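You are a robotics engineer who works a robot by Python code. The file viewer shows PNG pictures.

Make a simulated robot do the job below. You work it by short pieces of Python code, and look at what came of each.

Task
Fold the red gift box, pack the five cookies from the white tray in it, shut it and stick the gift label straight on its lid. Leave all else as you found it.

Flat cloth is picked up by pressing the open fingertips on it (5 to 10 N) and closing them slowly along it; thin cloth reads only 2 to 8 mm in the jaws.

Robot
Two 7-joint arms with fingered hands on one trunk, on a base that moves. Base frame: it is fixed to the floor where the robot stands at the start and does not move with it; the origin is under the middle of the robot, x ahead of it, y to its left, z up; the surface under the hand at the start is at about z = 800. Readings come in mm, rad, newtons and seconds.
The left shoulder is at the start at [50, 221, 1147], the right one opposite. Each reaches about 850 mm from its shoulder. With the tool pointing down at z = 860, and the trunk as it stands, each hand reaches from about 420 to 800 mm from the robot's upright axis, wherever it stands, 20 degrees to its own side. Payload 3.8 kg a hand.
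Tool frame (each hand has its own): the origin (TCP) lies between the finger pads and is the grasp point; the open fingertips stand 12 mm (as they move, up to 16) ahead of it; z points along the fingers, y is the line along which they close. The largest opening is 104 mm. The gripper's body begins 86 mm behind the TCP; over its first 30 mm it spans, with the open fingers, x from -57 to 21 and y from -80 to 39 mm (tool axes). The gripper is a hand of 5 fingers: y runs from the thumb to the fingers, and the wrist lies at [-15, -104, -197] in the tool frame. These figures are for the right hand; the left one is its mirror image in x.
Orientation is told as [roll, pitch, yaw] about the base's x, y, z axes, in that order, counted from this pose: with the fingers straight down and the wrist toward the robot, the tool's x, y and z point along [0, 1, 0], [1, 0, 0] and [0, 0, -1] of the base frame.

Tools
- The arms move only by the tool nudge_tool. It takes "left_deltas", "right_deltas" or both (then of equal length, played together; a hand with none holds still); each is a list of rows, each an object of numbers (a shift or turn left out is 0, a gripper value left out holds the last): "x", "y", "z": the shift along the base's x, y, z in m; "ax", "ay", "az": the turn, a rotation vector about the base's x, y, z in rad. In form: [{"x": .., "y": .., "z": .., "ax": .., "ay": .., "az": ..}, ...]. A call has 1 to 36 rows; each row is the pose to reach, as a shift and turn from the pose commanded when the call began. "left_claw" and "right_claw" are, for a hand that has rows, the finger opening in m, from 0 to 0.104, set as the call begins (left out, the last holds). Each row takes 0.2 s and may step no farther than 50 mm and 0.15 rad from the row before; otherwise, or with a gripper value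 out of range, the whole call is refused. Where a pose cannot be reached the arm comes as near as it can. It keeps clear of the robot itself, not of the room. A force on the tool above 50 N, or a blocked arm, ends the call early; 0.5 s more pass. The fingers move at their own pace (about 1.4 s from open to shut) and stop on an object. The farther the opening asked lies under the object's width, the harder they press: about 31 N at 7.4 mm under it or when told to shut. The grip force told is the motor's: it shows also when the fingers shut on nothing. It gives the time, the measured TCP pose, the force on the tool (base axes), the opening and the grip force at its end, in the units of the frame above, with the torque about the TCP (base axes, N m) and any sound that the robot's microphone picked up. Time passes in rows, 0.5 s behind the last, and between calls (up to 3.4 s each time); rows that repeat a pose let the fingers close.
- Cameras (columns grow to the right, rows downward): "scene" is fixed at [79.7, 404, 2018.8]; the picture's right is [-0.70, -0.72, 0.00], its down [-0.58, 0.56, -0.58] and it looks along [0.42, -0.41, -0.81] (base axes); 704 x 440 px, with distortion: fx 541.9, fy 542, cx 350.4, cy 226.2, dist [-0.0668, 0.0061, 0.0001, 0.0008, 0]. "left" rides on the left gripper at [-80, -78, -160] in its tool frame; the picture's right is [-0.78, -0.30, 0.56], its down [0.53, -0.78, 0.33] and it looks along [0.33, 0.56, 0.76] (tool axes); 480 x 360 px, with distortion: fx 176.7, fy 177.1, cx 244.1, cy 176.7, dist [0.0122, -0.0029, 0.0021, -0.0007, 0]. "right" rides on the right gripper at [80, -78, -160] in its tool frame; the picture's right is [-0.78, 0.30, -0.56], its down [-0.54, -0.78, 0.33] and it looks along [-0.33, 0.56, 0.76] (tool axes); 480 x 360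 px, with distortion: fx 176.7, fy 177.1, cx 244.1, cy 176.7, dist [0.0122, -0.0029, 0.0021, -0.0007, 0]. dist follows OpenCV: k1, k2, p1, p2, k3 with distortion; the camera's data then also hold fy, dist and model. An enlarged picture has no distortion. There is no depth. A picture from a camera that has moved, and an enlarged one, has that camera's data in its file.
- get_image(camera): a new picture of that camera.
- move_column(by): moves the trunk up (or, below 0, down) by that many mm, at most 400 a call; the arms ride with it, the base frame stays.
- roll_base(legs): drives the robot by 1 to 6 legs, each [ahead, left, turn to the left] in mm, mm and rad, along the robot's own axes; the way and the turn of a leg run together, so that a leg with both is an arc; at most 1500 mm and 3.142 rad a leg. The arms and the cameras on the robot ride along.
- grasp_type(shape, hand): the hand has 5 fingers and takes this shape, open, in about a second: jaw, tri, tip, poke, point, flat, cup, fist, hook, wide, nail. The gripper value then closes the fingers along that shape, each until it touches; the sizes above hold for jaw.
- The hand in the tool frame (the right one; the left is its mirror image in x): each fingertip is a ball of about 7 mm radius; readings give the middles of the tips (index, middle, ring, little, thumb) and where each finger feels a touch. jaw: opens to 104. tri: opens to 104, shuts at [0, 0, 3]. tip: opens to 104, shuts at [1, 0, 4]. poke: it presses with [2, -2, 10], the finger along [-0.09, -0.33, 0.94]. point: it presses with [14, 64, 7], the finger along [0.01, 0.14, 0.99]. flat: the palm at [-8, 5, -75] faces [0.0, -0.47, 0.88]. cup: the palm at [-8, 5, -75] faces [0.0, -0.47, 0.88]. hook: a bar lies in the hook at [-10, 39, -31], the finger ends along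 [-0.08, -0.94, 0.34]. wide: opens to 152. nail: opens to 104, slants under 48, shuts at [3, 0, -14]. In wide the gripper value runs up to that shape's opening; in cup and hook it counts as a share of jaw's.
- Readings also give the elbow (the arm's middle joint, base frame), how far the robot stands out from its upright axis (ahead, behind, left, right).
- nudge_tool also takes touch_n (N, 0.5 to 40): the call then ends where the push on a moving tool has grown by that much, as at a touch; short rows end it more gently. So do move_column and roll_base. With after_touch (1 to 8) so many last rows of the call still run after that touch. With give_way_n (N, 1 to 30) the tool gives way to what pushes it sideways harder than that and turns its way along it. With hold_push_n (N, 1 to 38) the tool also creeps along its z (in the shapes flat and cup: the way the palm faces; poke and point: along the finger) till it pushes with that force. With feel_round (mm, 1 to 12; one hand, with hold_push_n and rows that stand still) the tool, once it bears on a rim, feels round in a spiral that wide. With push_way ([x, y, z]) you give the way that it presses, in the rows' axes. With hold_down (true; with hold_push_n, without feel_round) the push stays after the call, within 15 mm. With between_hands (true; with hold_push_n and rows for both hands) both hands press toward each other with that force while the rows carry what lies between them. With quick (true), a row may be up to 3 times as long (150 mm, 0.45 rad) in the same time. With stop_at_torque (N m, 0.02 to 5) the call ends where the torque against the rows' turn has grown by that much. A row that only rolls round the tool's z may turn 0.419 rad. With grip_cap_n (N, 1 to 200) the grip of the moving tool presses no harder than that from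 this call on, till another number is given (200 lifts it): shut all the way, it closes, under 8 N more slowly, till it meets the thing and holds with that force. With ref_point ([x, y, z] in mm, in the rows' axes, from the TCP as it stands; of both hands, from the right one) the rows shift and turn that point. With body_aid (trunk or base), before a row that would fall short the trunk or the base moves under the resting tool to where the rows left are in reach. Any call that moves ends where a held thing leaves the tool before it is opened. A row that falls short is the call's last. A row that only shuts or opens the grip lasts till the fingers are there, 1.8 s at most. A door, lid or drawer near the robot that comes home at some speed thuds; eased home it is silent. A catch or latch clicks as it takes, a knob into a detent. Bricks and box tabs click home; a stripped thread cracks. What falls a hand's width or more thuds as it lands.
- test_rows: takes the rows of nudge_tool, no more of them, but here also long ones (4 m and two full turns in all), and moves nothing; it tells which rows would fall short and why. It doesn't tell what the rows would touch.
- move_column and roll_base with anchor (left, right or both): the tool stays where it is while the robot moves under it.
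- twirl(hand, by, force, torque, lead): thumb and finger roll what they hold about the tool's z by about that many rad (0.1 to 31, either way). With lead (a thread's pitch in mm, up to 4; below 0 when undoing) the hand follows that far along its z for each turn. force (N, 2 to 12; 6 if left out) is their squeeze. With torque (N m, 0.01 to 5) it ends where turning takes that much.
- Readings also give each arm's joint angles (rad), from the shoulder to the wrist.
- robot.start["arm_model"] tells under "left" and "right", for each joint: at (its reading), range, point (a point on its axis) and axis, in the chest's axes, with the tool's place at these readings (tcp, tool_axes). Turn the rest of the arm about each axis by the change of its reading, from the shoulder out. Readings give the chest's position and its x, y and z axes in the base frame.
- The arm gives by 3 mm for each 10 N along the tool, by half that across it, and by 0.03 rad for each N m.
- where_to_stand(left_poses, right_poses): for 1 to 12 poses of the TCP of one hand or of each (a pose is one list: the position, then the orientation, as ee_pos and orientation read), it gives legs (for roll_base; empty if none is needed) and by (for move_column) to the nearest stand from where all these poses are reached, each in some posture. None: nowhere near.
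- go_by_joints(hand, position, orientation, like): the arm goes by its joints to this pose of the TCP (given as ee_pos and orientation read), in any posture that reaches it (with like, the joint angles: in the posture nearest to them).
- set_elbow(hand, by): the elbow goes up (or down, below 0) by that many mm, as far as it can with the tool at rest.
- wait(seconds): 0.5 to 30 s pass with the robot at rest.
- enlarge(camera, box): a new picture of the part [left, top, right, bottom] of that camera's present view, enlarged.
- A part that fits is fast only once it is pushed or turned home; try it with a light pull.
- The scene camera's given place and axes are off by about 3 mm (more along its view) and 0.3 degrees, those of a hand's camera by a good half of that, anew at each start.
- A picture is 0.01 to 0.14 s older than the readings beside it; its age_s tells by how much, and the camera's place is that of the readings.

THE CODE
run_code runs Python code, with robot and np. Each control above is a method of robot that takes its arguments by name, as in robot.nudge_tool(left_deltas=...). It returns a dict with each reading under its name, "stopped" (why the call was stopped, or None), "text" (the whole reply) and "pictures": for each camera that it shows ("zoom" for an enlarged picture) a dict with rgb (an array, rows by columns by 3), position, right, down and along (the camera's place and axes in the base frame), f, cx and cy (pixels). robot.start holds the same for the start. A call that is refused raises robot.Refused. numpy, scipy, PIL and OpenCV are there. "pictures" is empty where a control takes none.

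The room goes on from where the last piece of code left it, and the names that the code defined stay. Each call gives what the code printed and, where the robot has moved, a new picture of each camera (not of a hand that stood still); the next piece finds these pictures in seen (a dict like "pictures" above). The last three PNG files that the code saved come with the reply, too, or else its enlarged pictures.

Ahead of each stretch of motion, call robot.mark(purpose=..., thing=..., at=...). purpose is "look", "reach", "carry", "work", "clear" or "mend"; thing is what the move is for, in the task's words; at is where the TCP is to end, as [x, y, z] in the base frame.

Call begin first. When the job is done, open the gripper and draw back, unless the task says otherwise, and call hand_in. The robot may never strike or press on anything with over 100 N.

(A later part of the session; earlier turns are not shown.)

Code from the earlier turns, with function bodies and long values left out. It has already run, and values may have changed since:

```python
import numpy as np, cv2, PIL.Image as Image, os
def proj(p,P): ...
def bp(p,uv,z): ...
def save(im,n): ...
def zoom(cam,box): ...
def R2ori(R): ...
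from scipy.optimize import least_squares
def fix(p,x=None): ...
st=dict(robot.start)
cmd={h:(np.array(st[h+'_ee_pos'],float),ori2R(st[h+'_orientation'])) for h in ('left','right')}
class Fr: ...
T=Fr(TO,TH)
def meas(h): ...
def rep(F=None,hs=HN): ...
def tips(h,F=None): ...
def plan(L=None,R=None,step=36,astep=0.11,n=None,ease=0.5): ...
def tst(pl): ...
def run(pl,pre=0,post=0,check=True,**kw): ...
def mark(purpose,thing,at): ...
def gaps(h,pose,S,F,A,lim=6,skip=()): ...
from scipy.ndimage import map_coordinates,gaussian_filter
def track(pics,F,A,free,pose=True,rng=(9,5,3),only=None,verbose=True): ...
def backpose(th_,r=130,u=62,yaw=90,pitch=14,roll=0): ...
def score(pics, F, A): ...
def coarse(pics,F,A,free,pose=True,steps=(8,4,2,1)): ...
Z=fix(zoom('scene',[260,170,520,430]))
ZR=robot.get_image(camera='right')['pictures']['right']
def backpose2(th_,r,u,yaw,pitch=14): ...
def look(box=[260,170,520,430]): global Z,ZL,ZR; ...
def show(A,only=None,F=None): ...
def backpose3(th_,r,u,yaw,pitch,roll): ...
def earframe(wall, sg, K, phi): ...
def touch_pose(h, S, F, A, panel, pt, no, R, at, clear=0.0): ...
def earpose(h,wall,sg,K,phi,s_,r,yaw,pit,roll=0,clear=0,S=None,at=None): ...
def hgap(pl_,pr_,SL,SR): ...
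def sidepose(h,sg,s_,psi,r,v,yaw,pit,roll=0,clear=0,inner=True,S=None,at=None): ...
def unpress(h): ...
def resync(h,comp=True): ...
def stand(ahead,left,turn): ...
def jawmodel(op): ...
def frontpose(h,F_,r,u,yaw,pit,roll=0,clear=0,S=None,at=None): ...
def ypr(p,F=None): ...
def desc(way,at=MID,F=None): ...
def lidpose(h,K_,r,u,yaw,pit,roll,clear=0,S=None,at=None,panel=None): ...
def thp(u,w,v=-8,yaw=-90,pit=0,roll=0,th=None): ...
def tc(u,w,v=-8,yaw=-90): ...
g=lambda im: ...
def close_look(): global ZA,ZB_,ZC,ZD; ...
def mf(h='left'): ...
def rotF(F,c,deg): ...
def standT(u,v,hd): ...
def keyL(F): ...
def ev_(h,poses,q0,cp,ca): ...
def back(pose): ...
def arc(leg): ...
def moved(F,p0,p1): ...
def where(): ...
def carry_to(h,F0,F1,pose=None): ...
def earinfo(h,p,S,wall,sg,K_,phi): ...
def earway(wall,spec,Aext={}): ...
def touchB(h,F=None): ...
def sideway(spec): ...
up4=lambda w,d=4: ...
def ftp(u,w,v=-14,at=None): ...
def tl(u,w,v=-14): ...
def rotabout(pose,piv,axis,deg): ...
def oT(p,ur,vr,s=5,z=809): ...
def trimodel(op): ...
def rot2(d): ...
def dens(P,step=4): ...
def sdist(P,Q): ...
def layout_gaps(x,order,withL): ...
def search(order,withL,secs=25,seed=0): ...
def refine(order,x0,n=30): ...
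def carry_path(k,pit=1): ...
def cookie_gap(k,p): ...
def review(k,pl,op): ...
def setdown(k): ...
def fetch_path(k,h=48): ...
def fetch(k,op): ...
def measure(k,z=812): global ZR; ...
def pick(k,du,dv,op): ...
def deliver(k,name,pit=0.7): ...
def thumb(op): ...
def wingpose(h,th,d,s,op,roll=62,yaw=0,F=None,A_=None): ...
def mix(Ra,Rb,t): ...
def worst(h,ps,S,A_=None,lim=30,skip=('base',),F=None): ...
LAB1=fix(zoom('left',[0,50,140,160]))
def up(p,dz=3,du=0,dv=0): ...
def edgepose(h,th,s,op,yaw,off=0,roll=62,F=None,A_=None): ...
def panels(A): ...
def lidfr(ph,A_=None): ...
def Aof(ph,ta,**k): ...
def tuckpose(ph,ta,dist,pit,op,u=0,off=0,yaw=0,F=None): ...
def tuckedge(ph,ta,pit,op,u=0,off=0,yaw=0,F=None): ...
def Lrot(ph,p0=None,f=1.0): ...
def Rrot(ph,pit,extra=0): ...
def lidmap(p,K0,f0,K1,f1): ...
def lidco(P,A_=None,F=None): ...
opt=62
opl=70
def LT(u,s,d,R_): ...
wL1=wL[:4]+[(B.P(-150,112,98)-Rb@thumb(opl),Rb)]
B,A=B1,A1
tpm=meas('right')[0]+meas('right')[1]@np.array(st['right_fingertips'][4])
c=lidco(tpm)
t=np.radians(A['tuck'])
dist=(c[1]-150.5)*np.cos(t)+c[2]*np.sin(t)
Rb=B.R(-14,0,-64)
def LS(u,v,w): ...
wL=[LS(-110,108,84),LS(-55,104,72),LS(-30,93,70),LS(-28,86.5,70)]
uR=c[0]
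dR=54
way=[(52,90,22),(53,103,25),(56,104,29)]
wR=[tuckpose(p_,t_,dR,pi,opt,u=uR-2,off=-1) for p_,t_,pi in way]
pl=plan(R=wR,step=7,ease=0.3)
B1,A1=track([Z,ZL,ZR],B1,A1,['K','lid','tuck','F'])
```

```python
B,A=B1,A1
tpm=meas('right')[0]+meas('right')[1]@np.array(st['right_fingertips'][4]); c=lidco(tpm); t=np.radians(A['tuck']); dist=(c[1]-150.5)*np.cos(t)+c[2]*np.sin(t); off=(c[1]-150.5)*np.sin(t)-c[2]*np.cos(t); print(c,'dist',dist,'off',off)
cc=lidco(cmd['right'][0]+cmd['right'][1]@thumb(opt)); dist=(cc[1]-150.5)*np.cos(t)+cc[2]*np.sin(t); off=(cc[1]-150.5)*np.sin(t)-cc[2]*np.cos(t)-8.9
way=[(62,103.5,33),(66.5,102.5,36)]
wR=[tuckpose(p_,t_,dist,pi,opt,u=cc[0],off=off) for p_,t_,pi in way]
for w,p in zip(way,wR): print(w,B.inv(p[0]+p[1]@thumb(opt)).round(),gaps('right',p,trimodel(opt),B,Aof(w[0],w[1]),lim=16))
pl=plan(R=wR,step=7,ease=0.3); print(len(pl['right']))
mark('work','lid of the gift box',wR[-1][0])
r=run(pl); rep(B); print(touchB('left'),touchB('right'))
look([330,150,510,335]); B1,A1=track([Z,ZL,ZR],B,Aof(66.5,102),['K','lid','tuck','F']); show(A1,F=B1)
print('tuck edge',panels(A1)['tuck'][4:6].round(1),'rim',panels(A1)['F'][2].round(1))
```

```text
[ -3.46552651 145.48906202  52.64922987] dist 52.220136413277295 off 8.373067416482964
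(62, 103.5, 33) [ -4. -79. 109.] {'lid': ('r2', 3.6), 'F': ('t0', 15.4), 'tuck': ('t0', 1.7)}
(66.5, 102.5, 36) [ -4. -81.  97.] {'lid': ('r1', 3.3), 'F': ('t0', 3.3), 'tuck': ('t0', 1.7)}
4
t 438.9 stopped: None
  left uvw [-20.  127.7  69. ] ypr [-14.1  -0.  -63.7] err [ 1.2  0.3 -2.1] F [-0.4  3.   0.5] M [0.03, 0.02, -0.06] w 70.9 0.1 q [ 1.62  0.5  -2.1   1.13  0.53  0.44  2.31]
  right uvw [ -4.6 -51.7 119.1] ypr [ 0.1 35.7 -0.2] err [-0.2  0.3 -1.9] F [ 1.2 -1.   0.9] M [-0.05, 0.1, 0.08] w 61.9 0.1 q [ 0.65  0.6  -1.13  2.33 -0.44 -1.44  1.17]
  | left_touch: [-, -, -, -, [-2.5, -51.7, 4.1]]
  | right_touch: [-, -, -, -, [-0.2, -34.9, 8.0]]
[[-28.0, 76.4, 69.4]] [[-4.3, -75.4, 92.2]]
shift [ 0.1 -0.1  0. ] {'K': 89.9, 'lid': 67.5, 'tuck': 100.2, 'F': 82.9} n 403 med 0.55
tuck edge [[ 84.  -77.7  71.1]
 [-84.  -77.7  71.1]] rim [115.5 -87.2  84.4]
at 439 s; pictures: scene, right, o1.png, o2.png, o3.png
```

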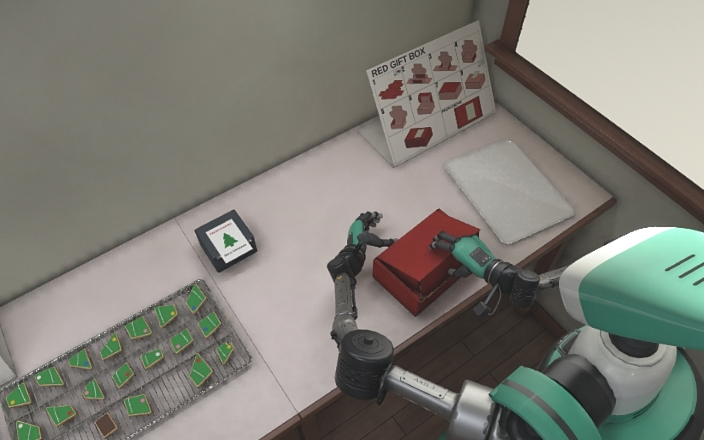

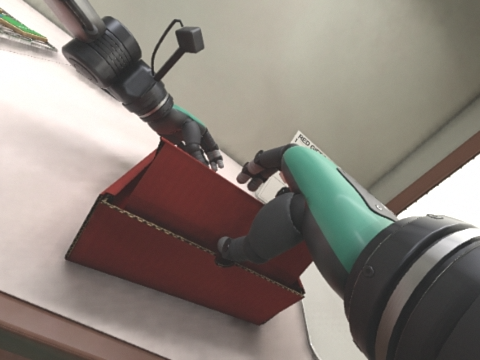

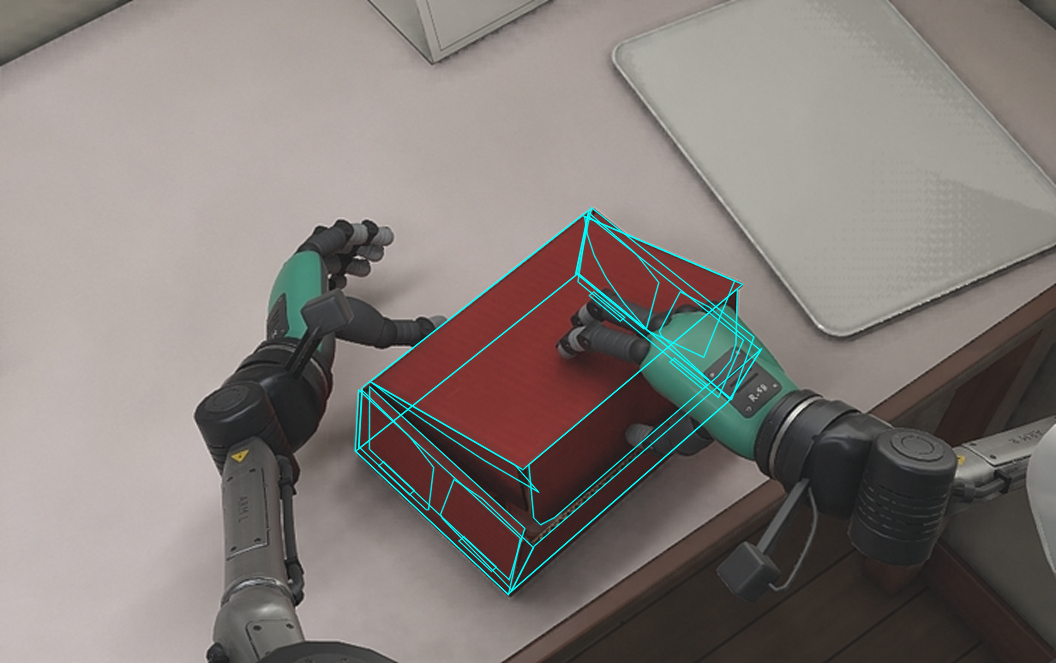

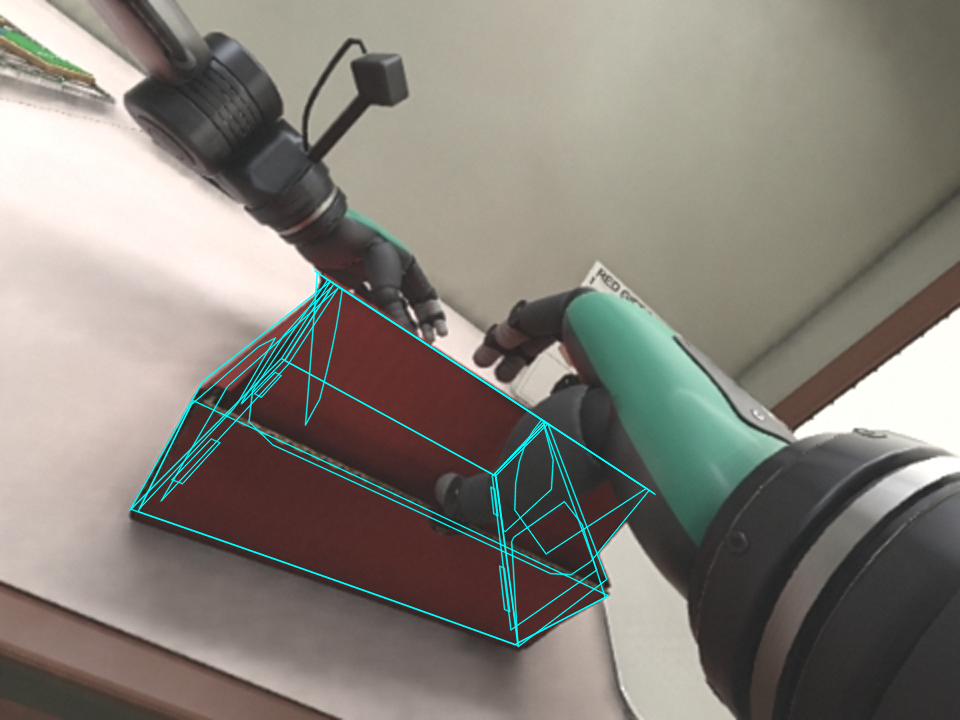

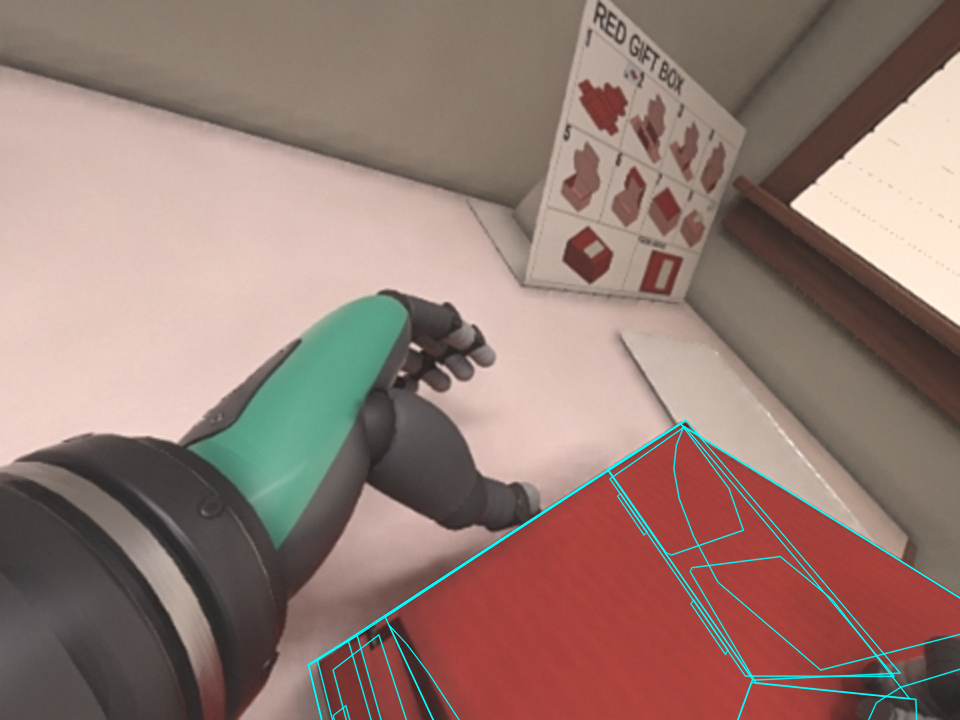

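```python
B,A=B1,A1
FT=np.array([0,38.,3.5])
def lidpress(ph,s,pit,u=0,off=0):
    H,es,ed=lidfr(ph); c=H+s*es-(8.4+off)*ed; c[0]=u; return B.pose(*c,0,pit,0,at=FT)
print(lidco(cmd['right'][0]+cmd['right'][1]@FT))
way=[(67.5,126,36),(74,128,34),(82,128,32)]
wR=[lidpress(*w,u=-4) for w in way]
for w,p in zip(way+[(90,128,30)],wR+[lidpress(90,128,30,u=-4)]): print(w,B.inv(p[0]+p[1]@thumb(opt)).round(),gaps('right',p,trimodel(opt),B,dict(Aof(w[0],95),F=80),lim=16))
pl=plan(R=wR,step=9,ease=0.3); print(len(pl['right']))
mark('work','lid of the gift box',wR[-1][0])
r=run(pl); rep(B); print(touchB('left'),touchB('right'))
look([330,150,510,335]); B1,A1=track([Z,ZL,ZR],B,Aof(82,90),['K','lid','F']); show(A1,F=B1)
```

```text
[ -4.46934183 109.53659591 -13.97036426]
(67.5, 126, 36) [ -4. -98.  98.] {'lid': ('m0', -0.4), 'tuck': ('i1', 10.7), 'F': ('t0', 6.3)}
(74, 128, 34) [  -4. -107.   87.] {'lid': ('m0', -0.4), 'tuck': ('i1', 11.7), 'F': ('t0', 7.8)}
(82, 128, 32) [  -4. -113.   72.] {'lid': ('m0', -0.5), 'tuck': ('i1', 14.1), 'F': ('t0', 15.6)}
(90, 128, 30) [  -4. -117.   57.] {'lid': ('m0', -0.5), 'tuck': ('i0', 15.5)}
6
t 440.7 stopped: None
  left uvw [-20.1 127.1  68.7] ypr [-14.   -0.1 -63.8] err [ 0.6  0.4 -2.4] F [-0.9  0.4 -0.1] M [-0.02, -0.03, -0.01] w 68.0 0.0 q [ 1.62  0.5  -2.1   1.14  0.53  0.43  2.31]
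  right uvw [ -4.9 -80.2  92.6] ypr [ 0.1 32.1  0. ] err [ 2.3  0.8 -1.9] F [0.4 0.8 2.3] M [-0.04, -0.08, -0.02] w 62.7 0.0 q [ 0.59  0.62 -1.18  2.37 -0.46 -1.47  1.2 ]
  | right_touch: [[10.0, 34.6, 7.7], [-6.4, 37.4, 11.2], -, -, -]
[] [[-15.0, -46.8, 104.5], [1.4, -42.6, 103.0]]
shift [-1.4 -9.3  1.1] {'K': 86.9, 'lid': 84.8, 'F': 84.1} n 377 med 0.64
at 441 s; pictures: scene, right, left, o1.png, o2.png, o3.png
```

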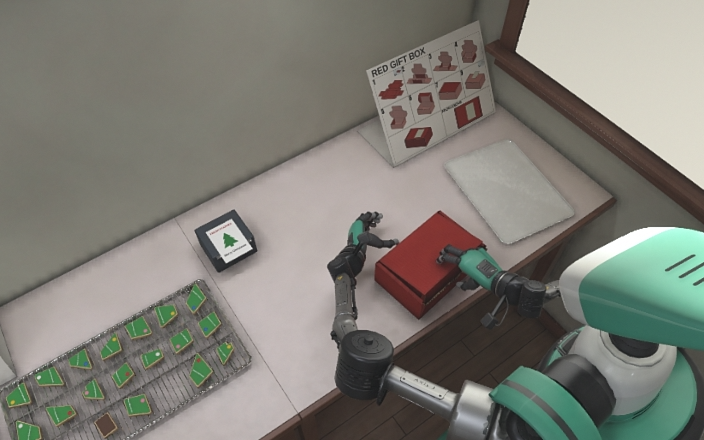

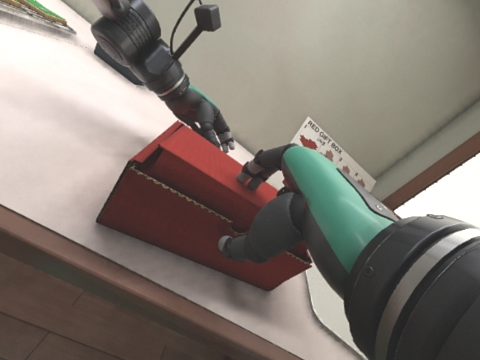

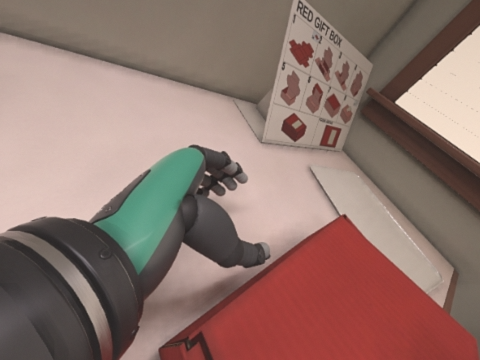

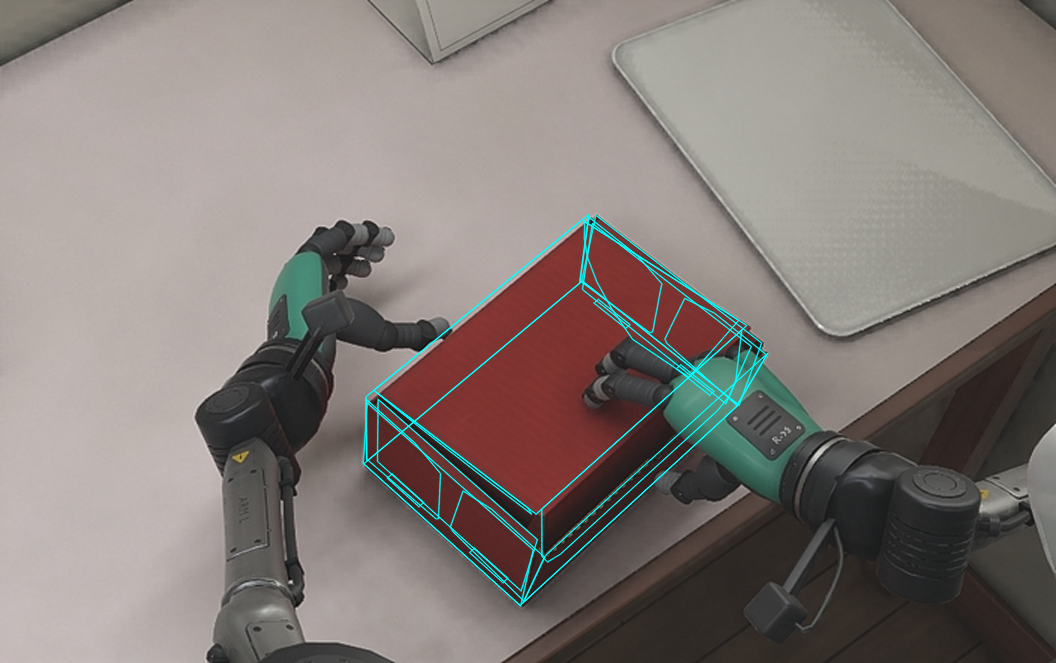

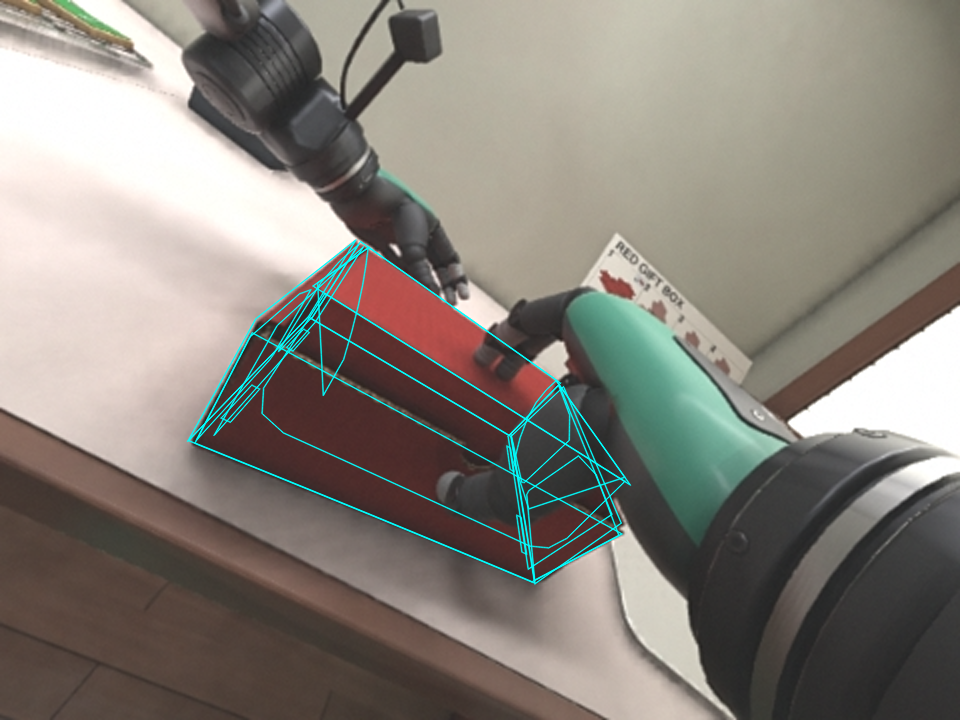

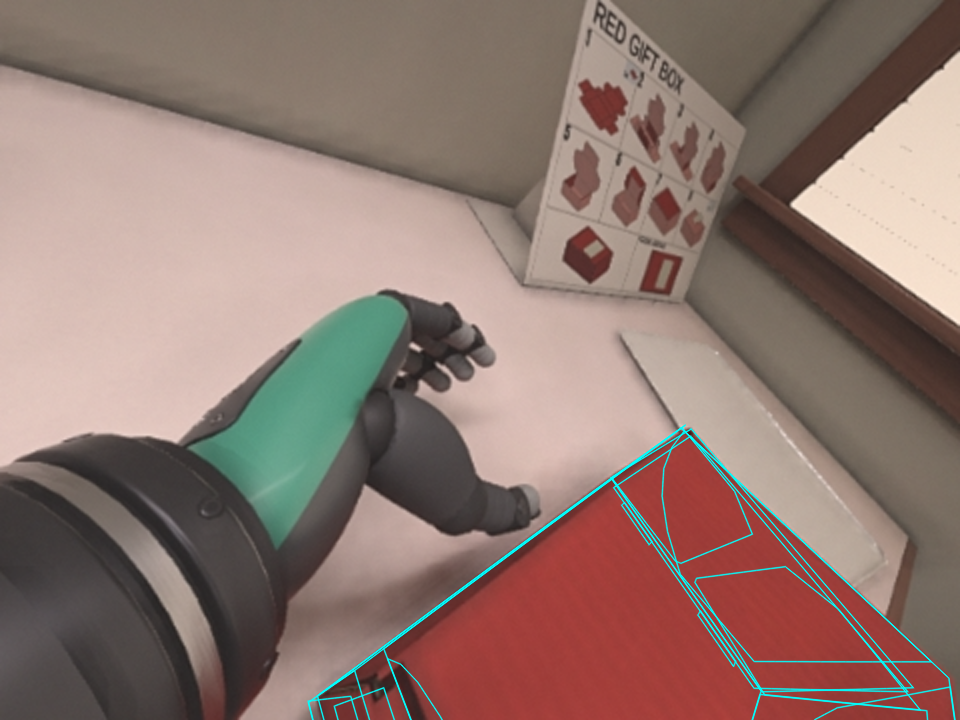

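```python
B=B1; A=dict(A1,K=89.5,lid=82.3)
c=cmd['right']; tg=(c[0]+B.V(0,-1,-19),c[1])
mark('work','lid of the gift box',tg[0])
r=run(plan(R=[tg],n=7,ease=0),touch_n=5); rep(B); print(touchB('right'))
look([330,150,510,335]); B1,A1=track([Z,ZL,ZR],B,dict(A,lid=90,tuck=88),['K','lid','F']); show(A1,F=B1)
```

```text
t 442.6 stopped: None
  left uvw [-15.9 135.3  70.1] ypr [-15.1   0.1 -63.7] err [-0.9  0.2 -1. ] F [-0.4 -0.2 -0.5] M [0.02, 0.01, -0.05] w 68.0 0.1 q [ 1.62  0.5  -2.1   1.14  0.53  0.43  2.31]
  right uvw [ -3.9 -71.3  76.9] ypr [-1.  32.4 -0. ] err [ 2.8 -0.2  1.4] F [-0.1 -0.4  4.7] M [-0.04, -0.19, -0.02] w 62.7 0.0 q [ 0.56  0.63 -1.2   2.34 -0.51 -1.43  1.23]
  | right_touch: [-, [-8.1, 37.3, 12.6], -, -, -]
[[4.9, -33.3, 86.3]]
shift [-0.2 -1.1  0.2] {'K': 89.1, 'lid': 91.9, 'F': 83.7} n 375 med 0.34
at 443 s; pictures: scene, right, o1.png, o2.png, o3.png
```

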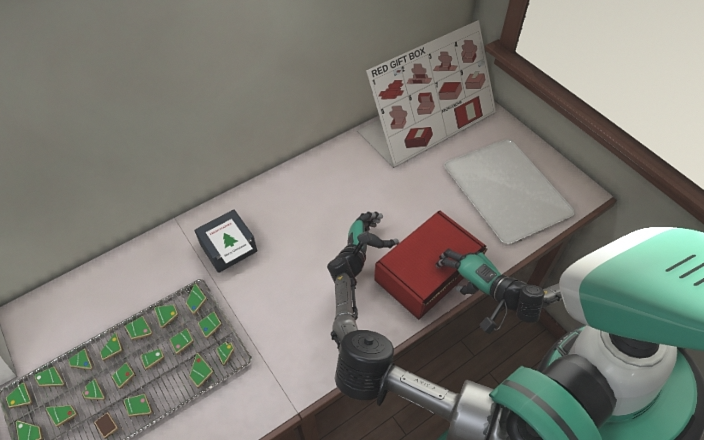

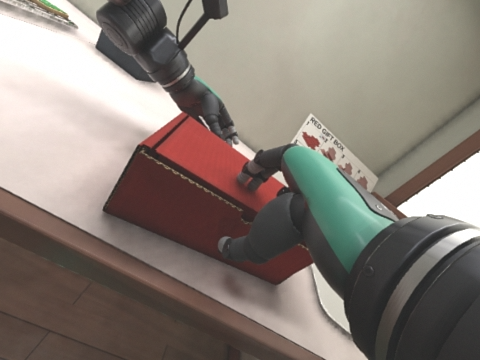

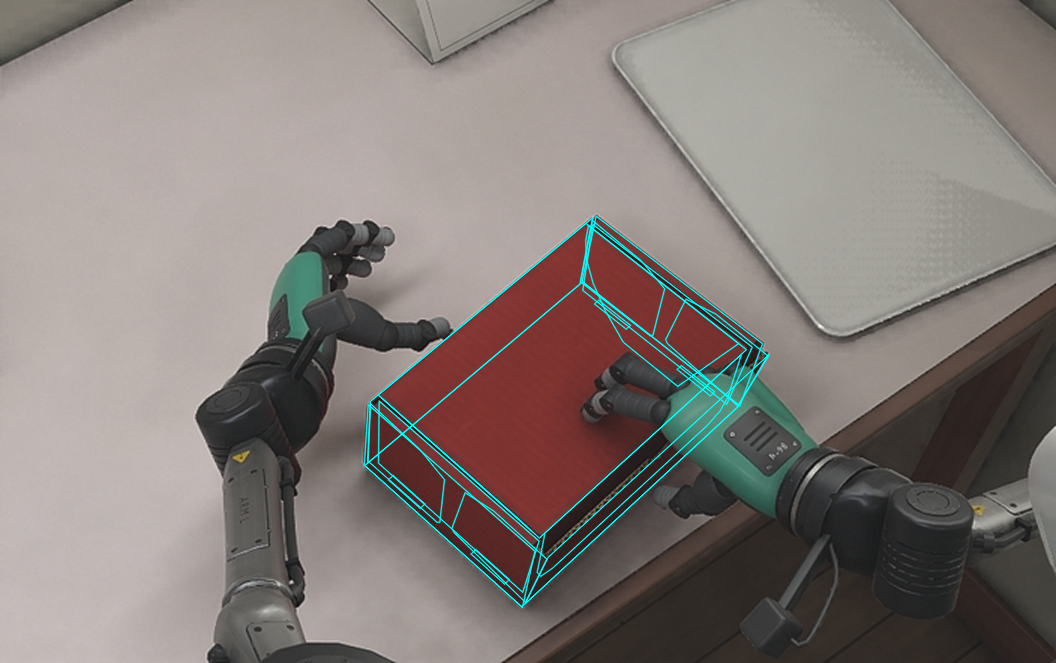

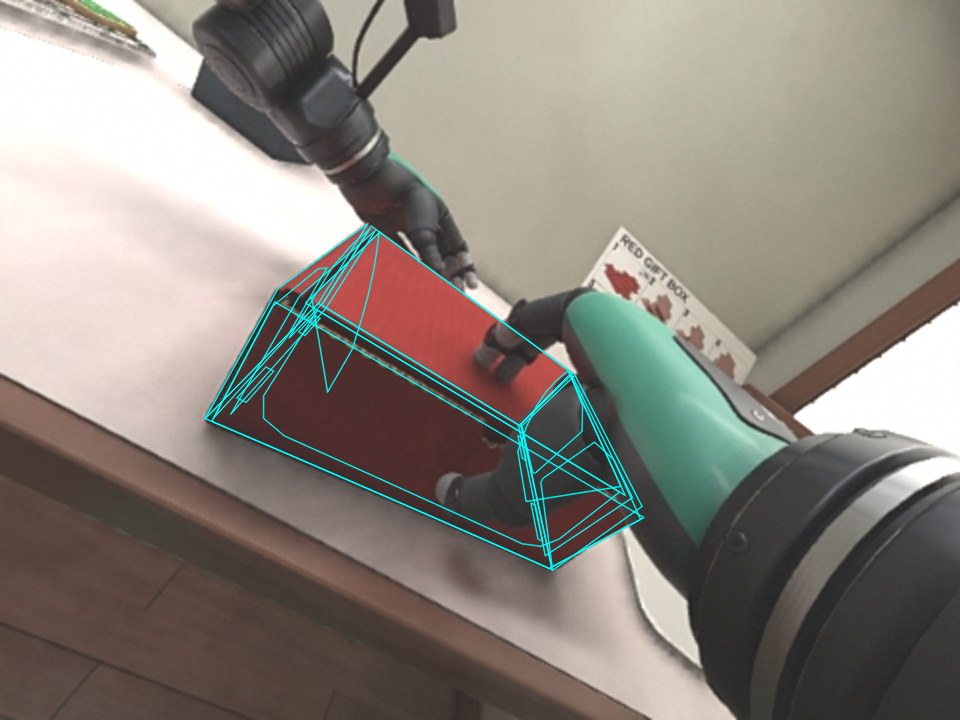

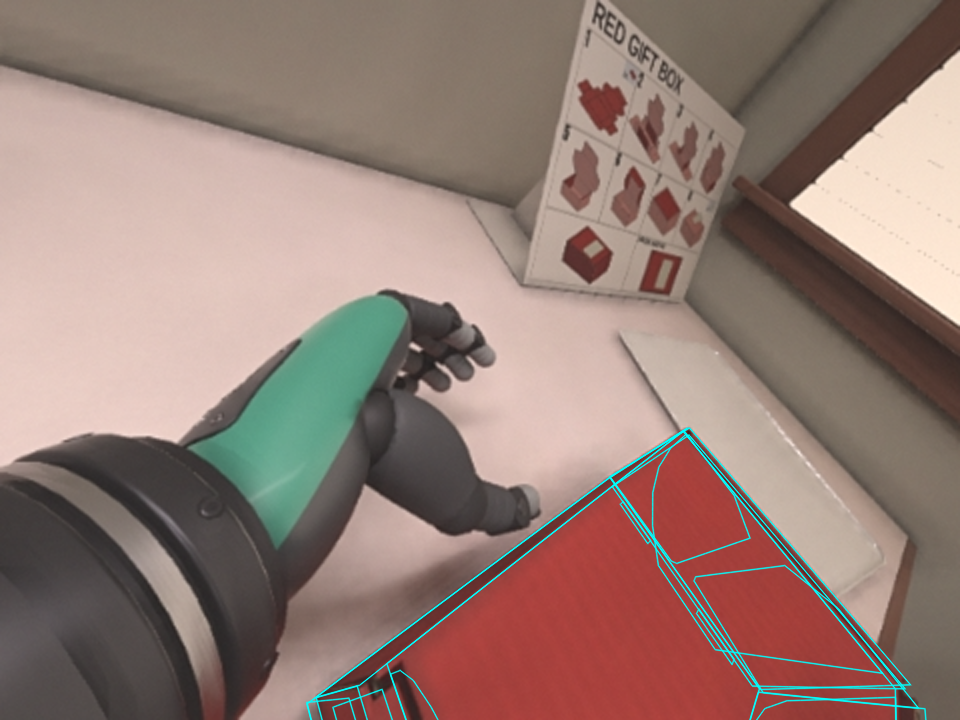

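```python
B,A=B1,A1
print(tips('right'))
c=cmd['right']; yv=c[1][:,1]; tg=(c[0]+yv*10.5,c[1])
mark('work','front wall of the gift box',tg[0])
r=run(plan(R=[tg],n=3,ease=0),post=8,right_claw=0.041,grip_cap_n=8); rep(B); print(touchB('right'),tips('right')[[0,1,4]])
look([330,150,510,335]); B1,A1=track([Z,ZL,ZR],B,dict(A,F=88),['K','lid','F']); show(A1,F=B1)
```

```text
[[ -11.9  -35.2   94.6]
 [   6.   -35.5   94.8]
 [  20.2 -106.   119.3]
 [  32.6 -110.9  124.9]
 [  -4.7 -101.8   52.9]]
t 444.9 stopped: None
  left uvw [-15.2 136.4  69.9] ypr [-15.3  -0.1 -63.7] err [-0.9  0.2 -1.2] F [ 0.8  0.1 -0.6] M [0.0, 0.04, 0.0] w 67.9 0.1 q [ 1.62  0.5  -2.1   1.14  0.53  0.43  2.31]
  right uvw [ -4.6 -61.8  80.3] ypr [-1.2 32.2 -0.1] err [ 2.3  0.8 -0.7] F [ 0.2 -2.4  2.7] M [-0.01, -0.13, -0.01] w 42.4 5.8 q [ 0.6   0.62 -1.19  2.33 -0.47 -1.44  1.23]
  | left_mean force: [-0.06, 0.25, 0.05]
  | right_mean force: [-1.16, 0.0, 1.89]
  | right_touch: [[12.5, 27.4, 10.8], [-8.0, 27.5, 10.6], -, -, [0.4, -21.3, 6.0]]
[[-16.5, -32.6, 85.7], [4.0, -33.1, 86.0], [-5.3, -76.6, 63.9]] [[-13.6 -37.4  91.4]
 [  5.3 -34.3  94.7]
 [ -5.8 -81.9  64.1]]
shift [ 0.6  6.8 -0.5] {'K': 89.0, 'lid': 91.4, 'F': 85.9} n 432 med 0.42
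at 445 s; pictures: scene, right, o1.png, o2.png, o3.png
```

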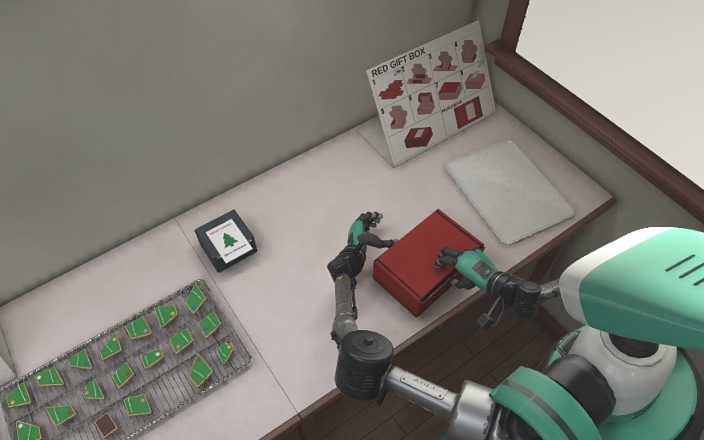

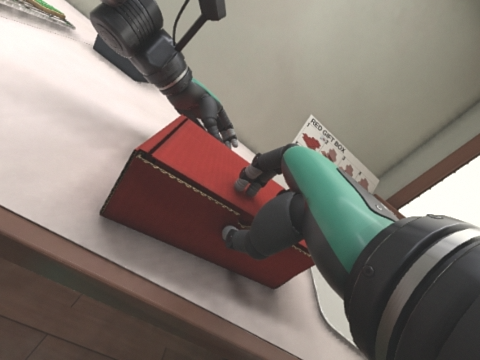

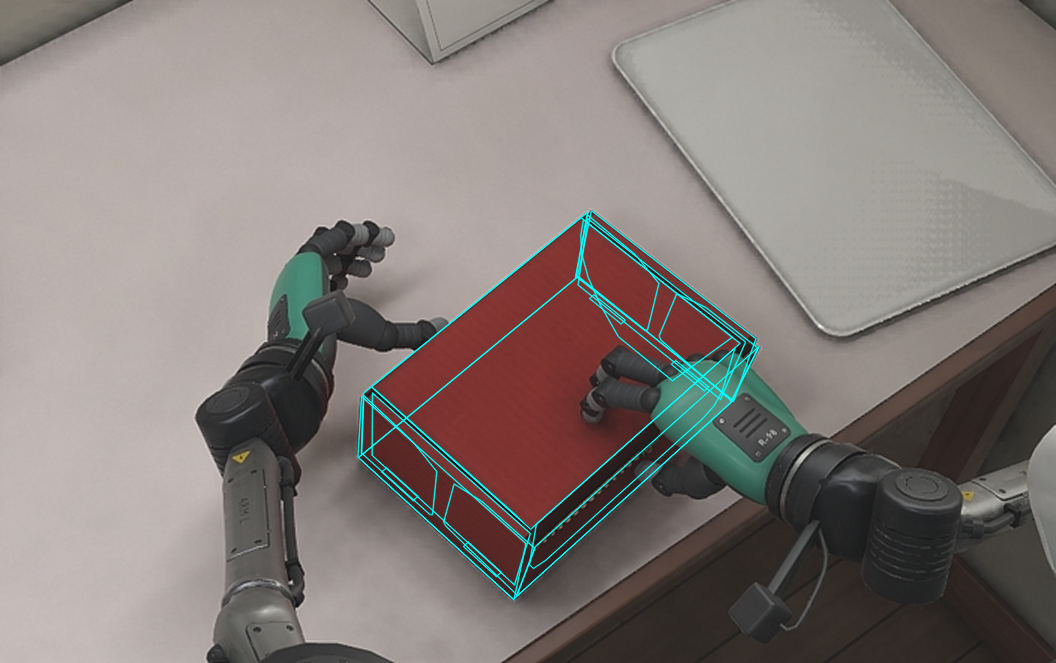

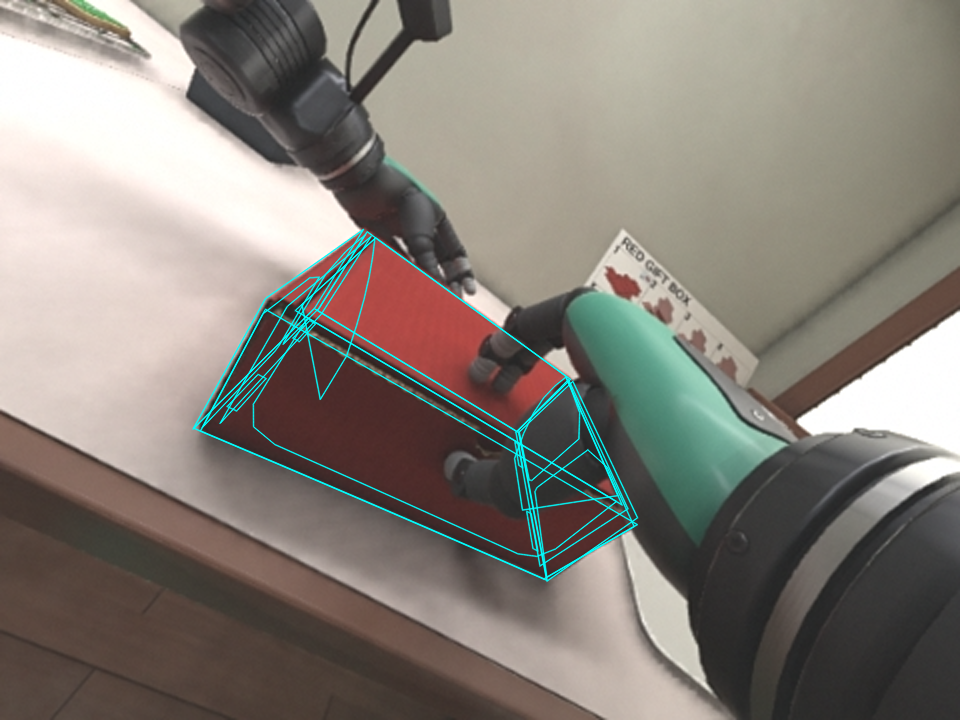

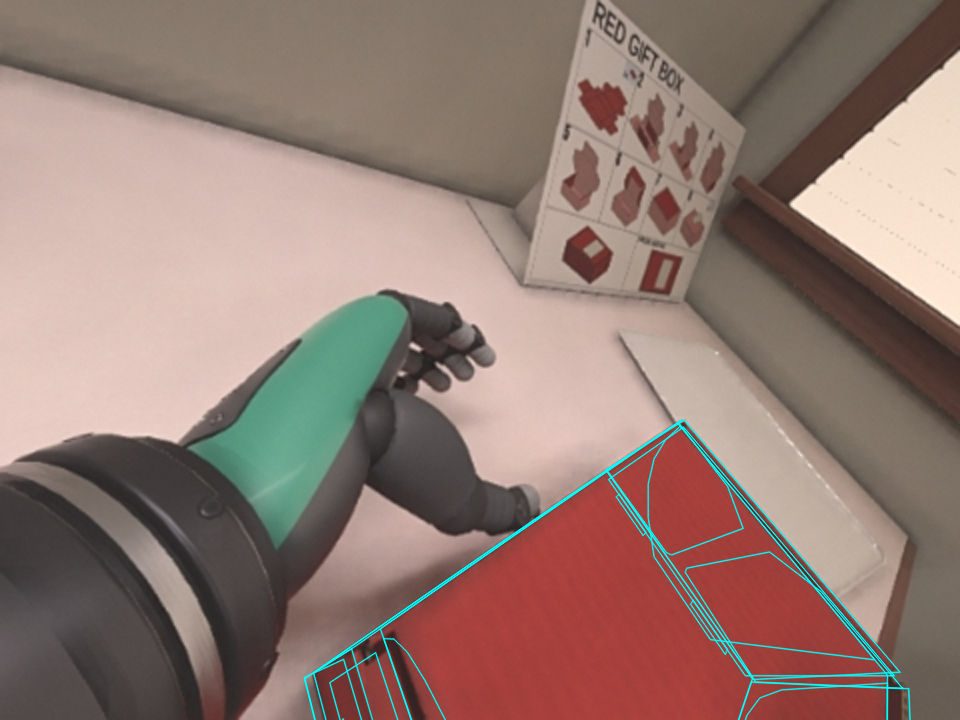

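```python
B,A=B1,A1
ZS=fix(zoom('scene',[180,195,275,285]))
def quad(p,init,thr=None):
    # sub-pixel edges of a bright quadrilateral
    gl=gaussian_filter(p['rgb'].astype(float).min(2),0.8); L_=[]
    for a,b in zip(init,np.roll(init,-1,0)):
        t=(b-a)/np.linalg.norm(b-a); n=np.array([-t[1],t[0]]); pts=[]
        for f in np.linspace(.1,.9,40):
            sx=np.arange(-7,7.01,.1); q=a+(b-a)*f+n*sx[:,None]; r=map_coordinates(gl,[q[:,1],q[:,0]],order=1); gr=np.gradient(r); m=np.argmax(np.abs(gr)); pts.append(q[m])
        pts=np.array(pts,np.float32); vx,vy,x0,y0=cv2.fitLine(pts,cv2.DIST_HUBER,0,.01,.01).ravel(); L_.append((np.array([x0,y0]),np.array([vx,vy])))
    out=[]
    for (p1,d1),(p2,d2) in zip(np.roll(np.array(L_),1,0),L_):
        s=np.linalg.solve(np.c_[d1,-d2],p2-p1); out.append(p1+s[0]*d1)
    return np.array(out)
C0=np.array([[914,120,874],[904,46,874],[792,64,874],[800,139,874.]])
qs=quad(ZS,proj(ZS,C0)); ql=quad(LAB1,np.array([[149,83],[346,132],[290,264],[22,219.]]))
print(proj(ZS,C0).round(),qs.round(1),ql.round(1),proj(LAB1,C0).round())
def labc(x): # centre u,v,w in T, yaw, width, length, slope
    F_=Fr(T.P(x[0],x[1]),T.th+np.radians(x[3])); return np.array([F_.P(a*x[4]/2,b*x[5]/2,x[2]+b*x[6]/2) for a,b in((-1,1),(1,1),(1,-1),(-1,-1))])
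so=least_squares(lambda x:np.r_[((proj(ZS,labc(x))-qs)/(ZS['f']/1400)).ravel(),((proj(LAB1,labc(x))-ql)/(LAB1['f']/280)).ravel()],[-166,449,74,0,76,114,0]); print(so.x.round(1),so.fun.round(1))
so2=least_squares(lambda x:((proj(LAB1,labc(np.r_[x[:4],76.2,x[4],x[5]]))-ql)).ravel(),[-166,449,74,0,114,0]); print(so2.x.round(1),so2.fun.round(1))
LX=so.x
im=g(ZS['rgb']).copy(); cv2.polylines(im,[qs.round().astype(np.int32)],True,(255,0,0),1); save(im,'a1.png')
im=g(LAB1['rgb']).copy(); cv2.polylines(im,[ql.round().astype(np.int32)],True,(255,0,0),1); save(cv2.resize(im,None,fx=2,fy=2),'a2.png')
```

```text
[[249. 186.]
 [373. 118.]
 [475. 262.]
 [349. 339.]] [[245.  182.8]
 [373.1 116.2]
 [476.5 262.4]
 [344.9 334.7]] [[148.5  81.7]
 [345.7 133.1]
 [288.3 264.1]
 [ 18.2 218.8]] [[138.  82.]
 [336. 131.]
 [277. 260.]
 [ -2. 221.]]
[-165.9  455.4   69.9   -0.    76.8  114.7    1.1] [ 0.  -1.   0.5 -1.1  0.3 -0.8 -0.  -0.9 -0.8  0.7 -0.8  0.8 -0.7  0.5
 -0.1  0.6]
[-1.643e+02  4.527e+02  7.270e+01  1.000e-01  1.152e+02  4.000e-01] [ 0.  -0.1 -0.   0.1  0.  -0.  -0.   0. ]
at 445 s; pictures: a1.png, a2.png
```

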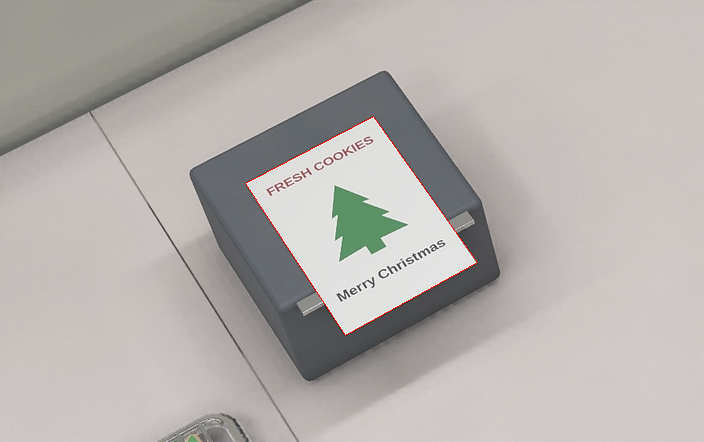

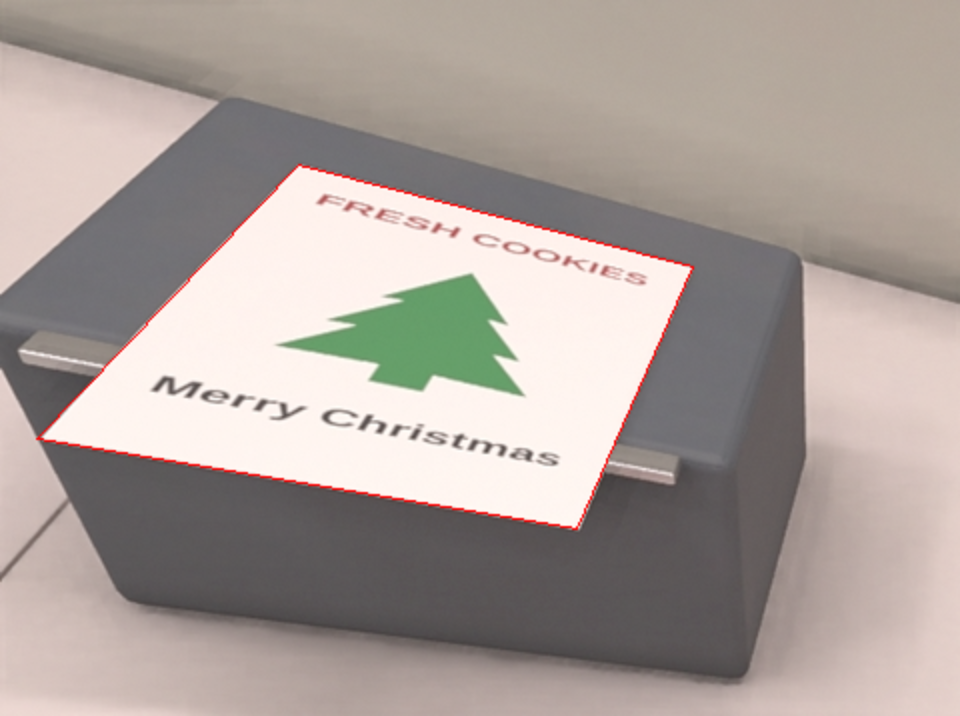

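```python
for nm,px in (('barL front top',(10,176)),('barR front top',(338,236)),('barR back',(339,227)),('body FR top',(364,232)),('body BR top',(400,126))):
    P=bp(LAB1,np.array(px,float),870) if False else None
def hit(p,px,z):
    d=np.array(p['along'])+np.array(p['right'])*(px[0]-p['cx'])/p['f']+np.array(p['down'])*(px[1]-p['cy'])/p['f']; o=np.array(p['position']); return o+d*(z-o[2])/d[2]
for nm,px,z in (('barL front top',(10,176),869),('barR front top',(338,236),869),('barR back',(339,227),869),('body FR top',(364,232),869),('body BR top',(400,126),869),('body FR bot',(373,339),800),('body FL bot',(66,301),800),('label FR',ql[2],871),('label FL',ql[3],871)):
    print(nm,T.inv(hit(LAB1,px,z)).round(1))
def P6(p): return [float(x) for x in p[0]]+[float(x) for x in R2ori(p[1])]
gp=T.pose(-165,410,71,0,62,0); pp=B.pose(0,-40,132,0,64,0); pre=T.pose(-165,350,85,0,62,0)
r=robot.where_to_stand(left_poses=[P6(gp),P6(pre),P6(pp)]); print(r['text'])
r=robot.where_to_stand(left_poses=[P6(gp)]); print(r['text'])
print(tst({'left':[gp]}))
print(where(),st['chest position'],T.inv(st['chest position']),T.inv(B.P(0,0)),np.degrees(B.th-T.th))
print({k:robot.start[k] for k in robot.start if 'chest' in k or 'trunk' in k or 'column' in k})
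print(st['text'])
```

```text
barL front top [-215.7  423.4   69. ]
barR front top [-114.7  425.3   69. ]
barR back [-115.6  432.3   69. ]
body FR top [-105.9  432.2   69. ]
body BR top [-105.7  540.9   69. ]
body FR bot [-104.4  428.7    0. ]
body FL bot [-220.8  428.1    0. ]
label FR [-126.7  397.    71. ]
label FL [-203.4  396.9   71. ]
legs: [[0.0, 0.0, -0.262]]
by: -100.0
legs: []
by: -200.0
left hand would fall short: row 1 (row 1: the arm is stretched; short by 8.0 mm and 0.035 rad; the last pose is in reach with the trunk moved by -100.0 mm; with body_aid the robot looks for a place from which the rows are in reach)
(array([ 223., -383.]), np.float64(2.6), [713.0, 384.0, 418.0, 432.0]) [-23.0, -158.9, 1154.5] [ 222.365988   -373.51564269  354.5       ] [223.52726194 123.59890397   0.        ] 7.880855870969362
{'trunk travel left (down, up)': [-225.0, 231.0], 'chest position': [11.2, 0.9, 1152.4], 'chest axes': [[0.99, 0.0, -0.1411], [0.0, 1.0, 0.0], [0.1411, 0.0, 0.99]]}
clock: 444.9
left_ee_pos: [597.2, -226.9, 869.9]
left_orientation: [-1.111, 0.001, -0.283]
left_ft_force: [0.1, -0.8, -0.6]
left_mean force: [-0.06, 0.25, 0.05]
left_moment: [0.0, 0.04, 0.0]
left_grip_width: 67.9
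left_grasp_force: 0.1
left_shape: jaw
left_fingertips: [[-6.5, 41.2, 3.4], [11.0, 42.5, 3.5], [28.2, 42.3, 0.0], [42.5, 43.6, -13.0], [0.8, -43.6, 2.0]]
left_joint angles: [1.616, 0.503, -2.096, 1.14, 0.529, 0.431, 2.309]
left_elbow: [317.7, 143.1, 1108.0]
right_ee_pos: [398.8, -234.2, 880.3]
right_orientation: [-0.002, -0.562, -0.038]
right_ft_force: [-2.4, -0.2, 2.7]
right_mean force: [-1.16, 0.0, 1.89]
right_moment: [-0.01, -0.13, -0.01]
right_grip_width: 42.4
right_grasp_force: 5.8
right_shape: tri
right_fingertips: [[9.5, 26.4, 3.5], [-9.3, 31.1, 2.6], [-25.6, -5.8, -61.8], [-36.2, -6.5, -68.9], [0.7, -25.7, 3.0]]
right_touch: [[12.5, 27.4, 10.8], [-8.0, 27.5, 10.6], -, -, [0.4, -21.3, 6.0]]
right_joint angles: [0.595, 0.625, -1.189, 2.327, -0.471, -1.435, 1.227]
right_elbow: [90.8, -543.3, 926.7]
right joints allow a turn about the tool's z of: [1.396, -5.585]
trunk travel left (down, up): [-228.0, 229.0]
robot x, y, heading: [-32.3, -158.5, -0.117]
stands out: [713.0, 384.0, 418.0, 432.0]
chest position: [-23.0, -158.9, 1154.5]
chest axes: [[0.984, -0.113, -0.1377], [0.1141, 0.9935, 0.0], [0.1368, -0.0157, 0.9905]]
at 445 s; pictures: scene
```

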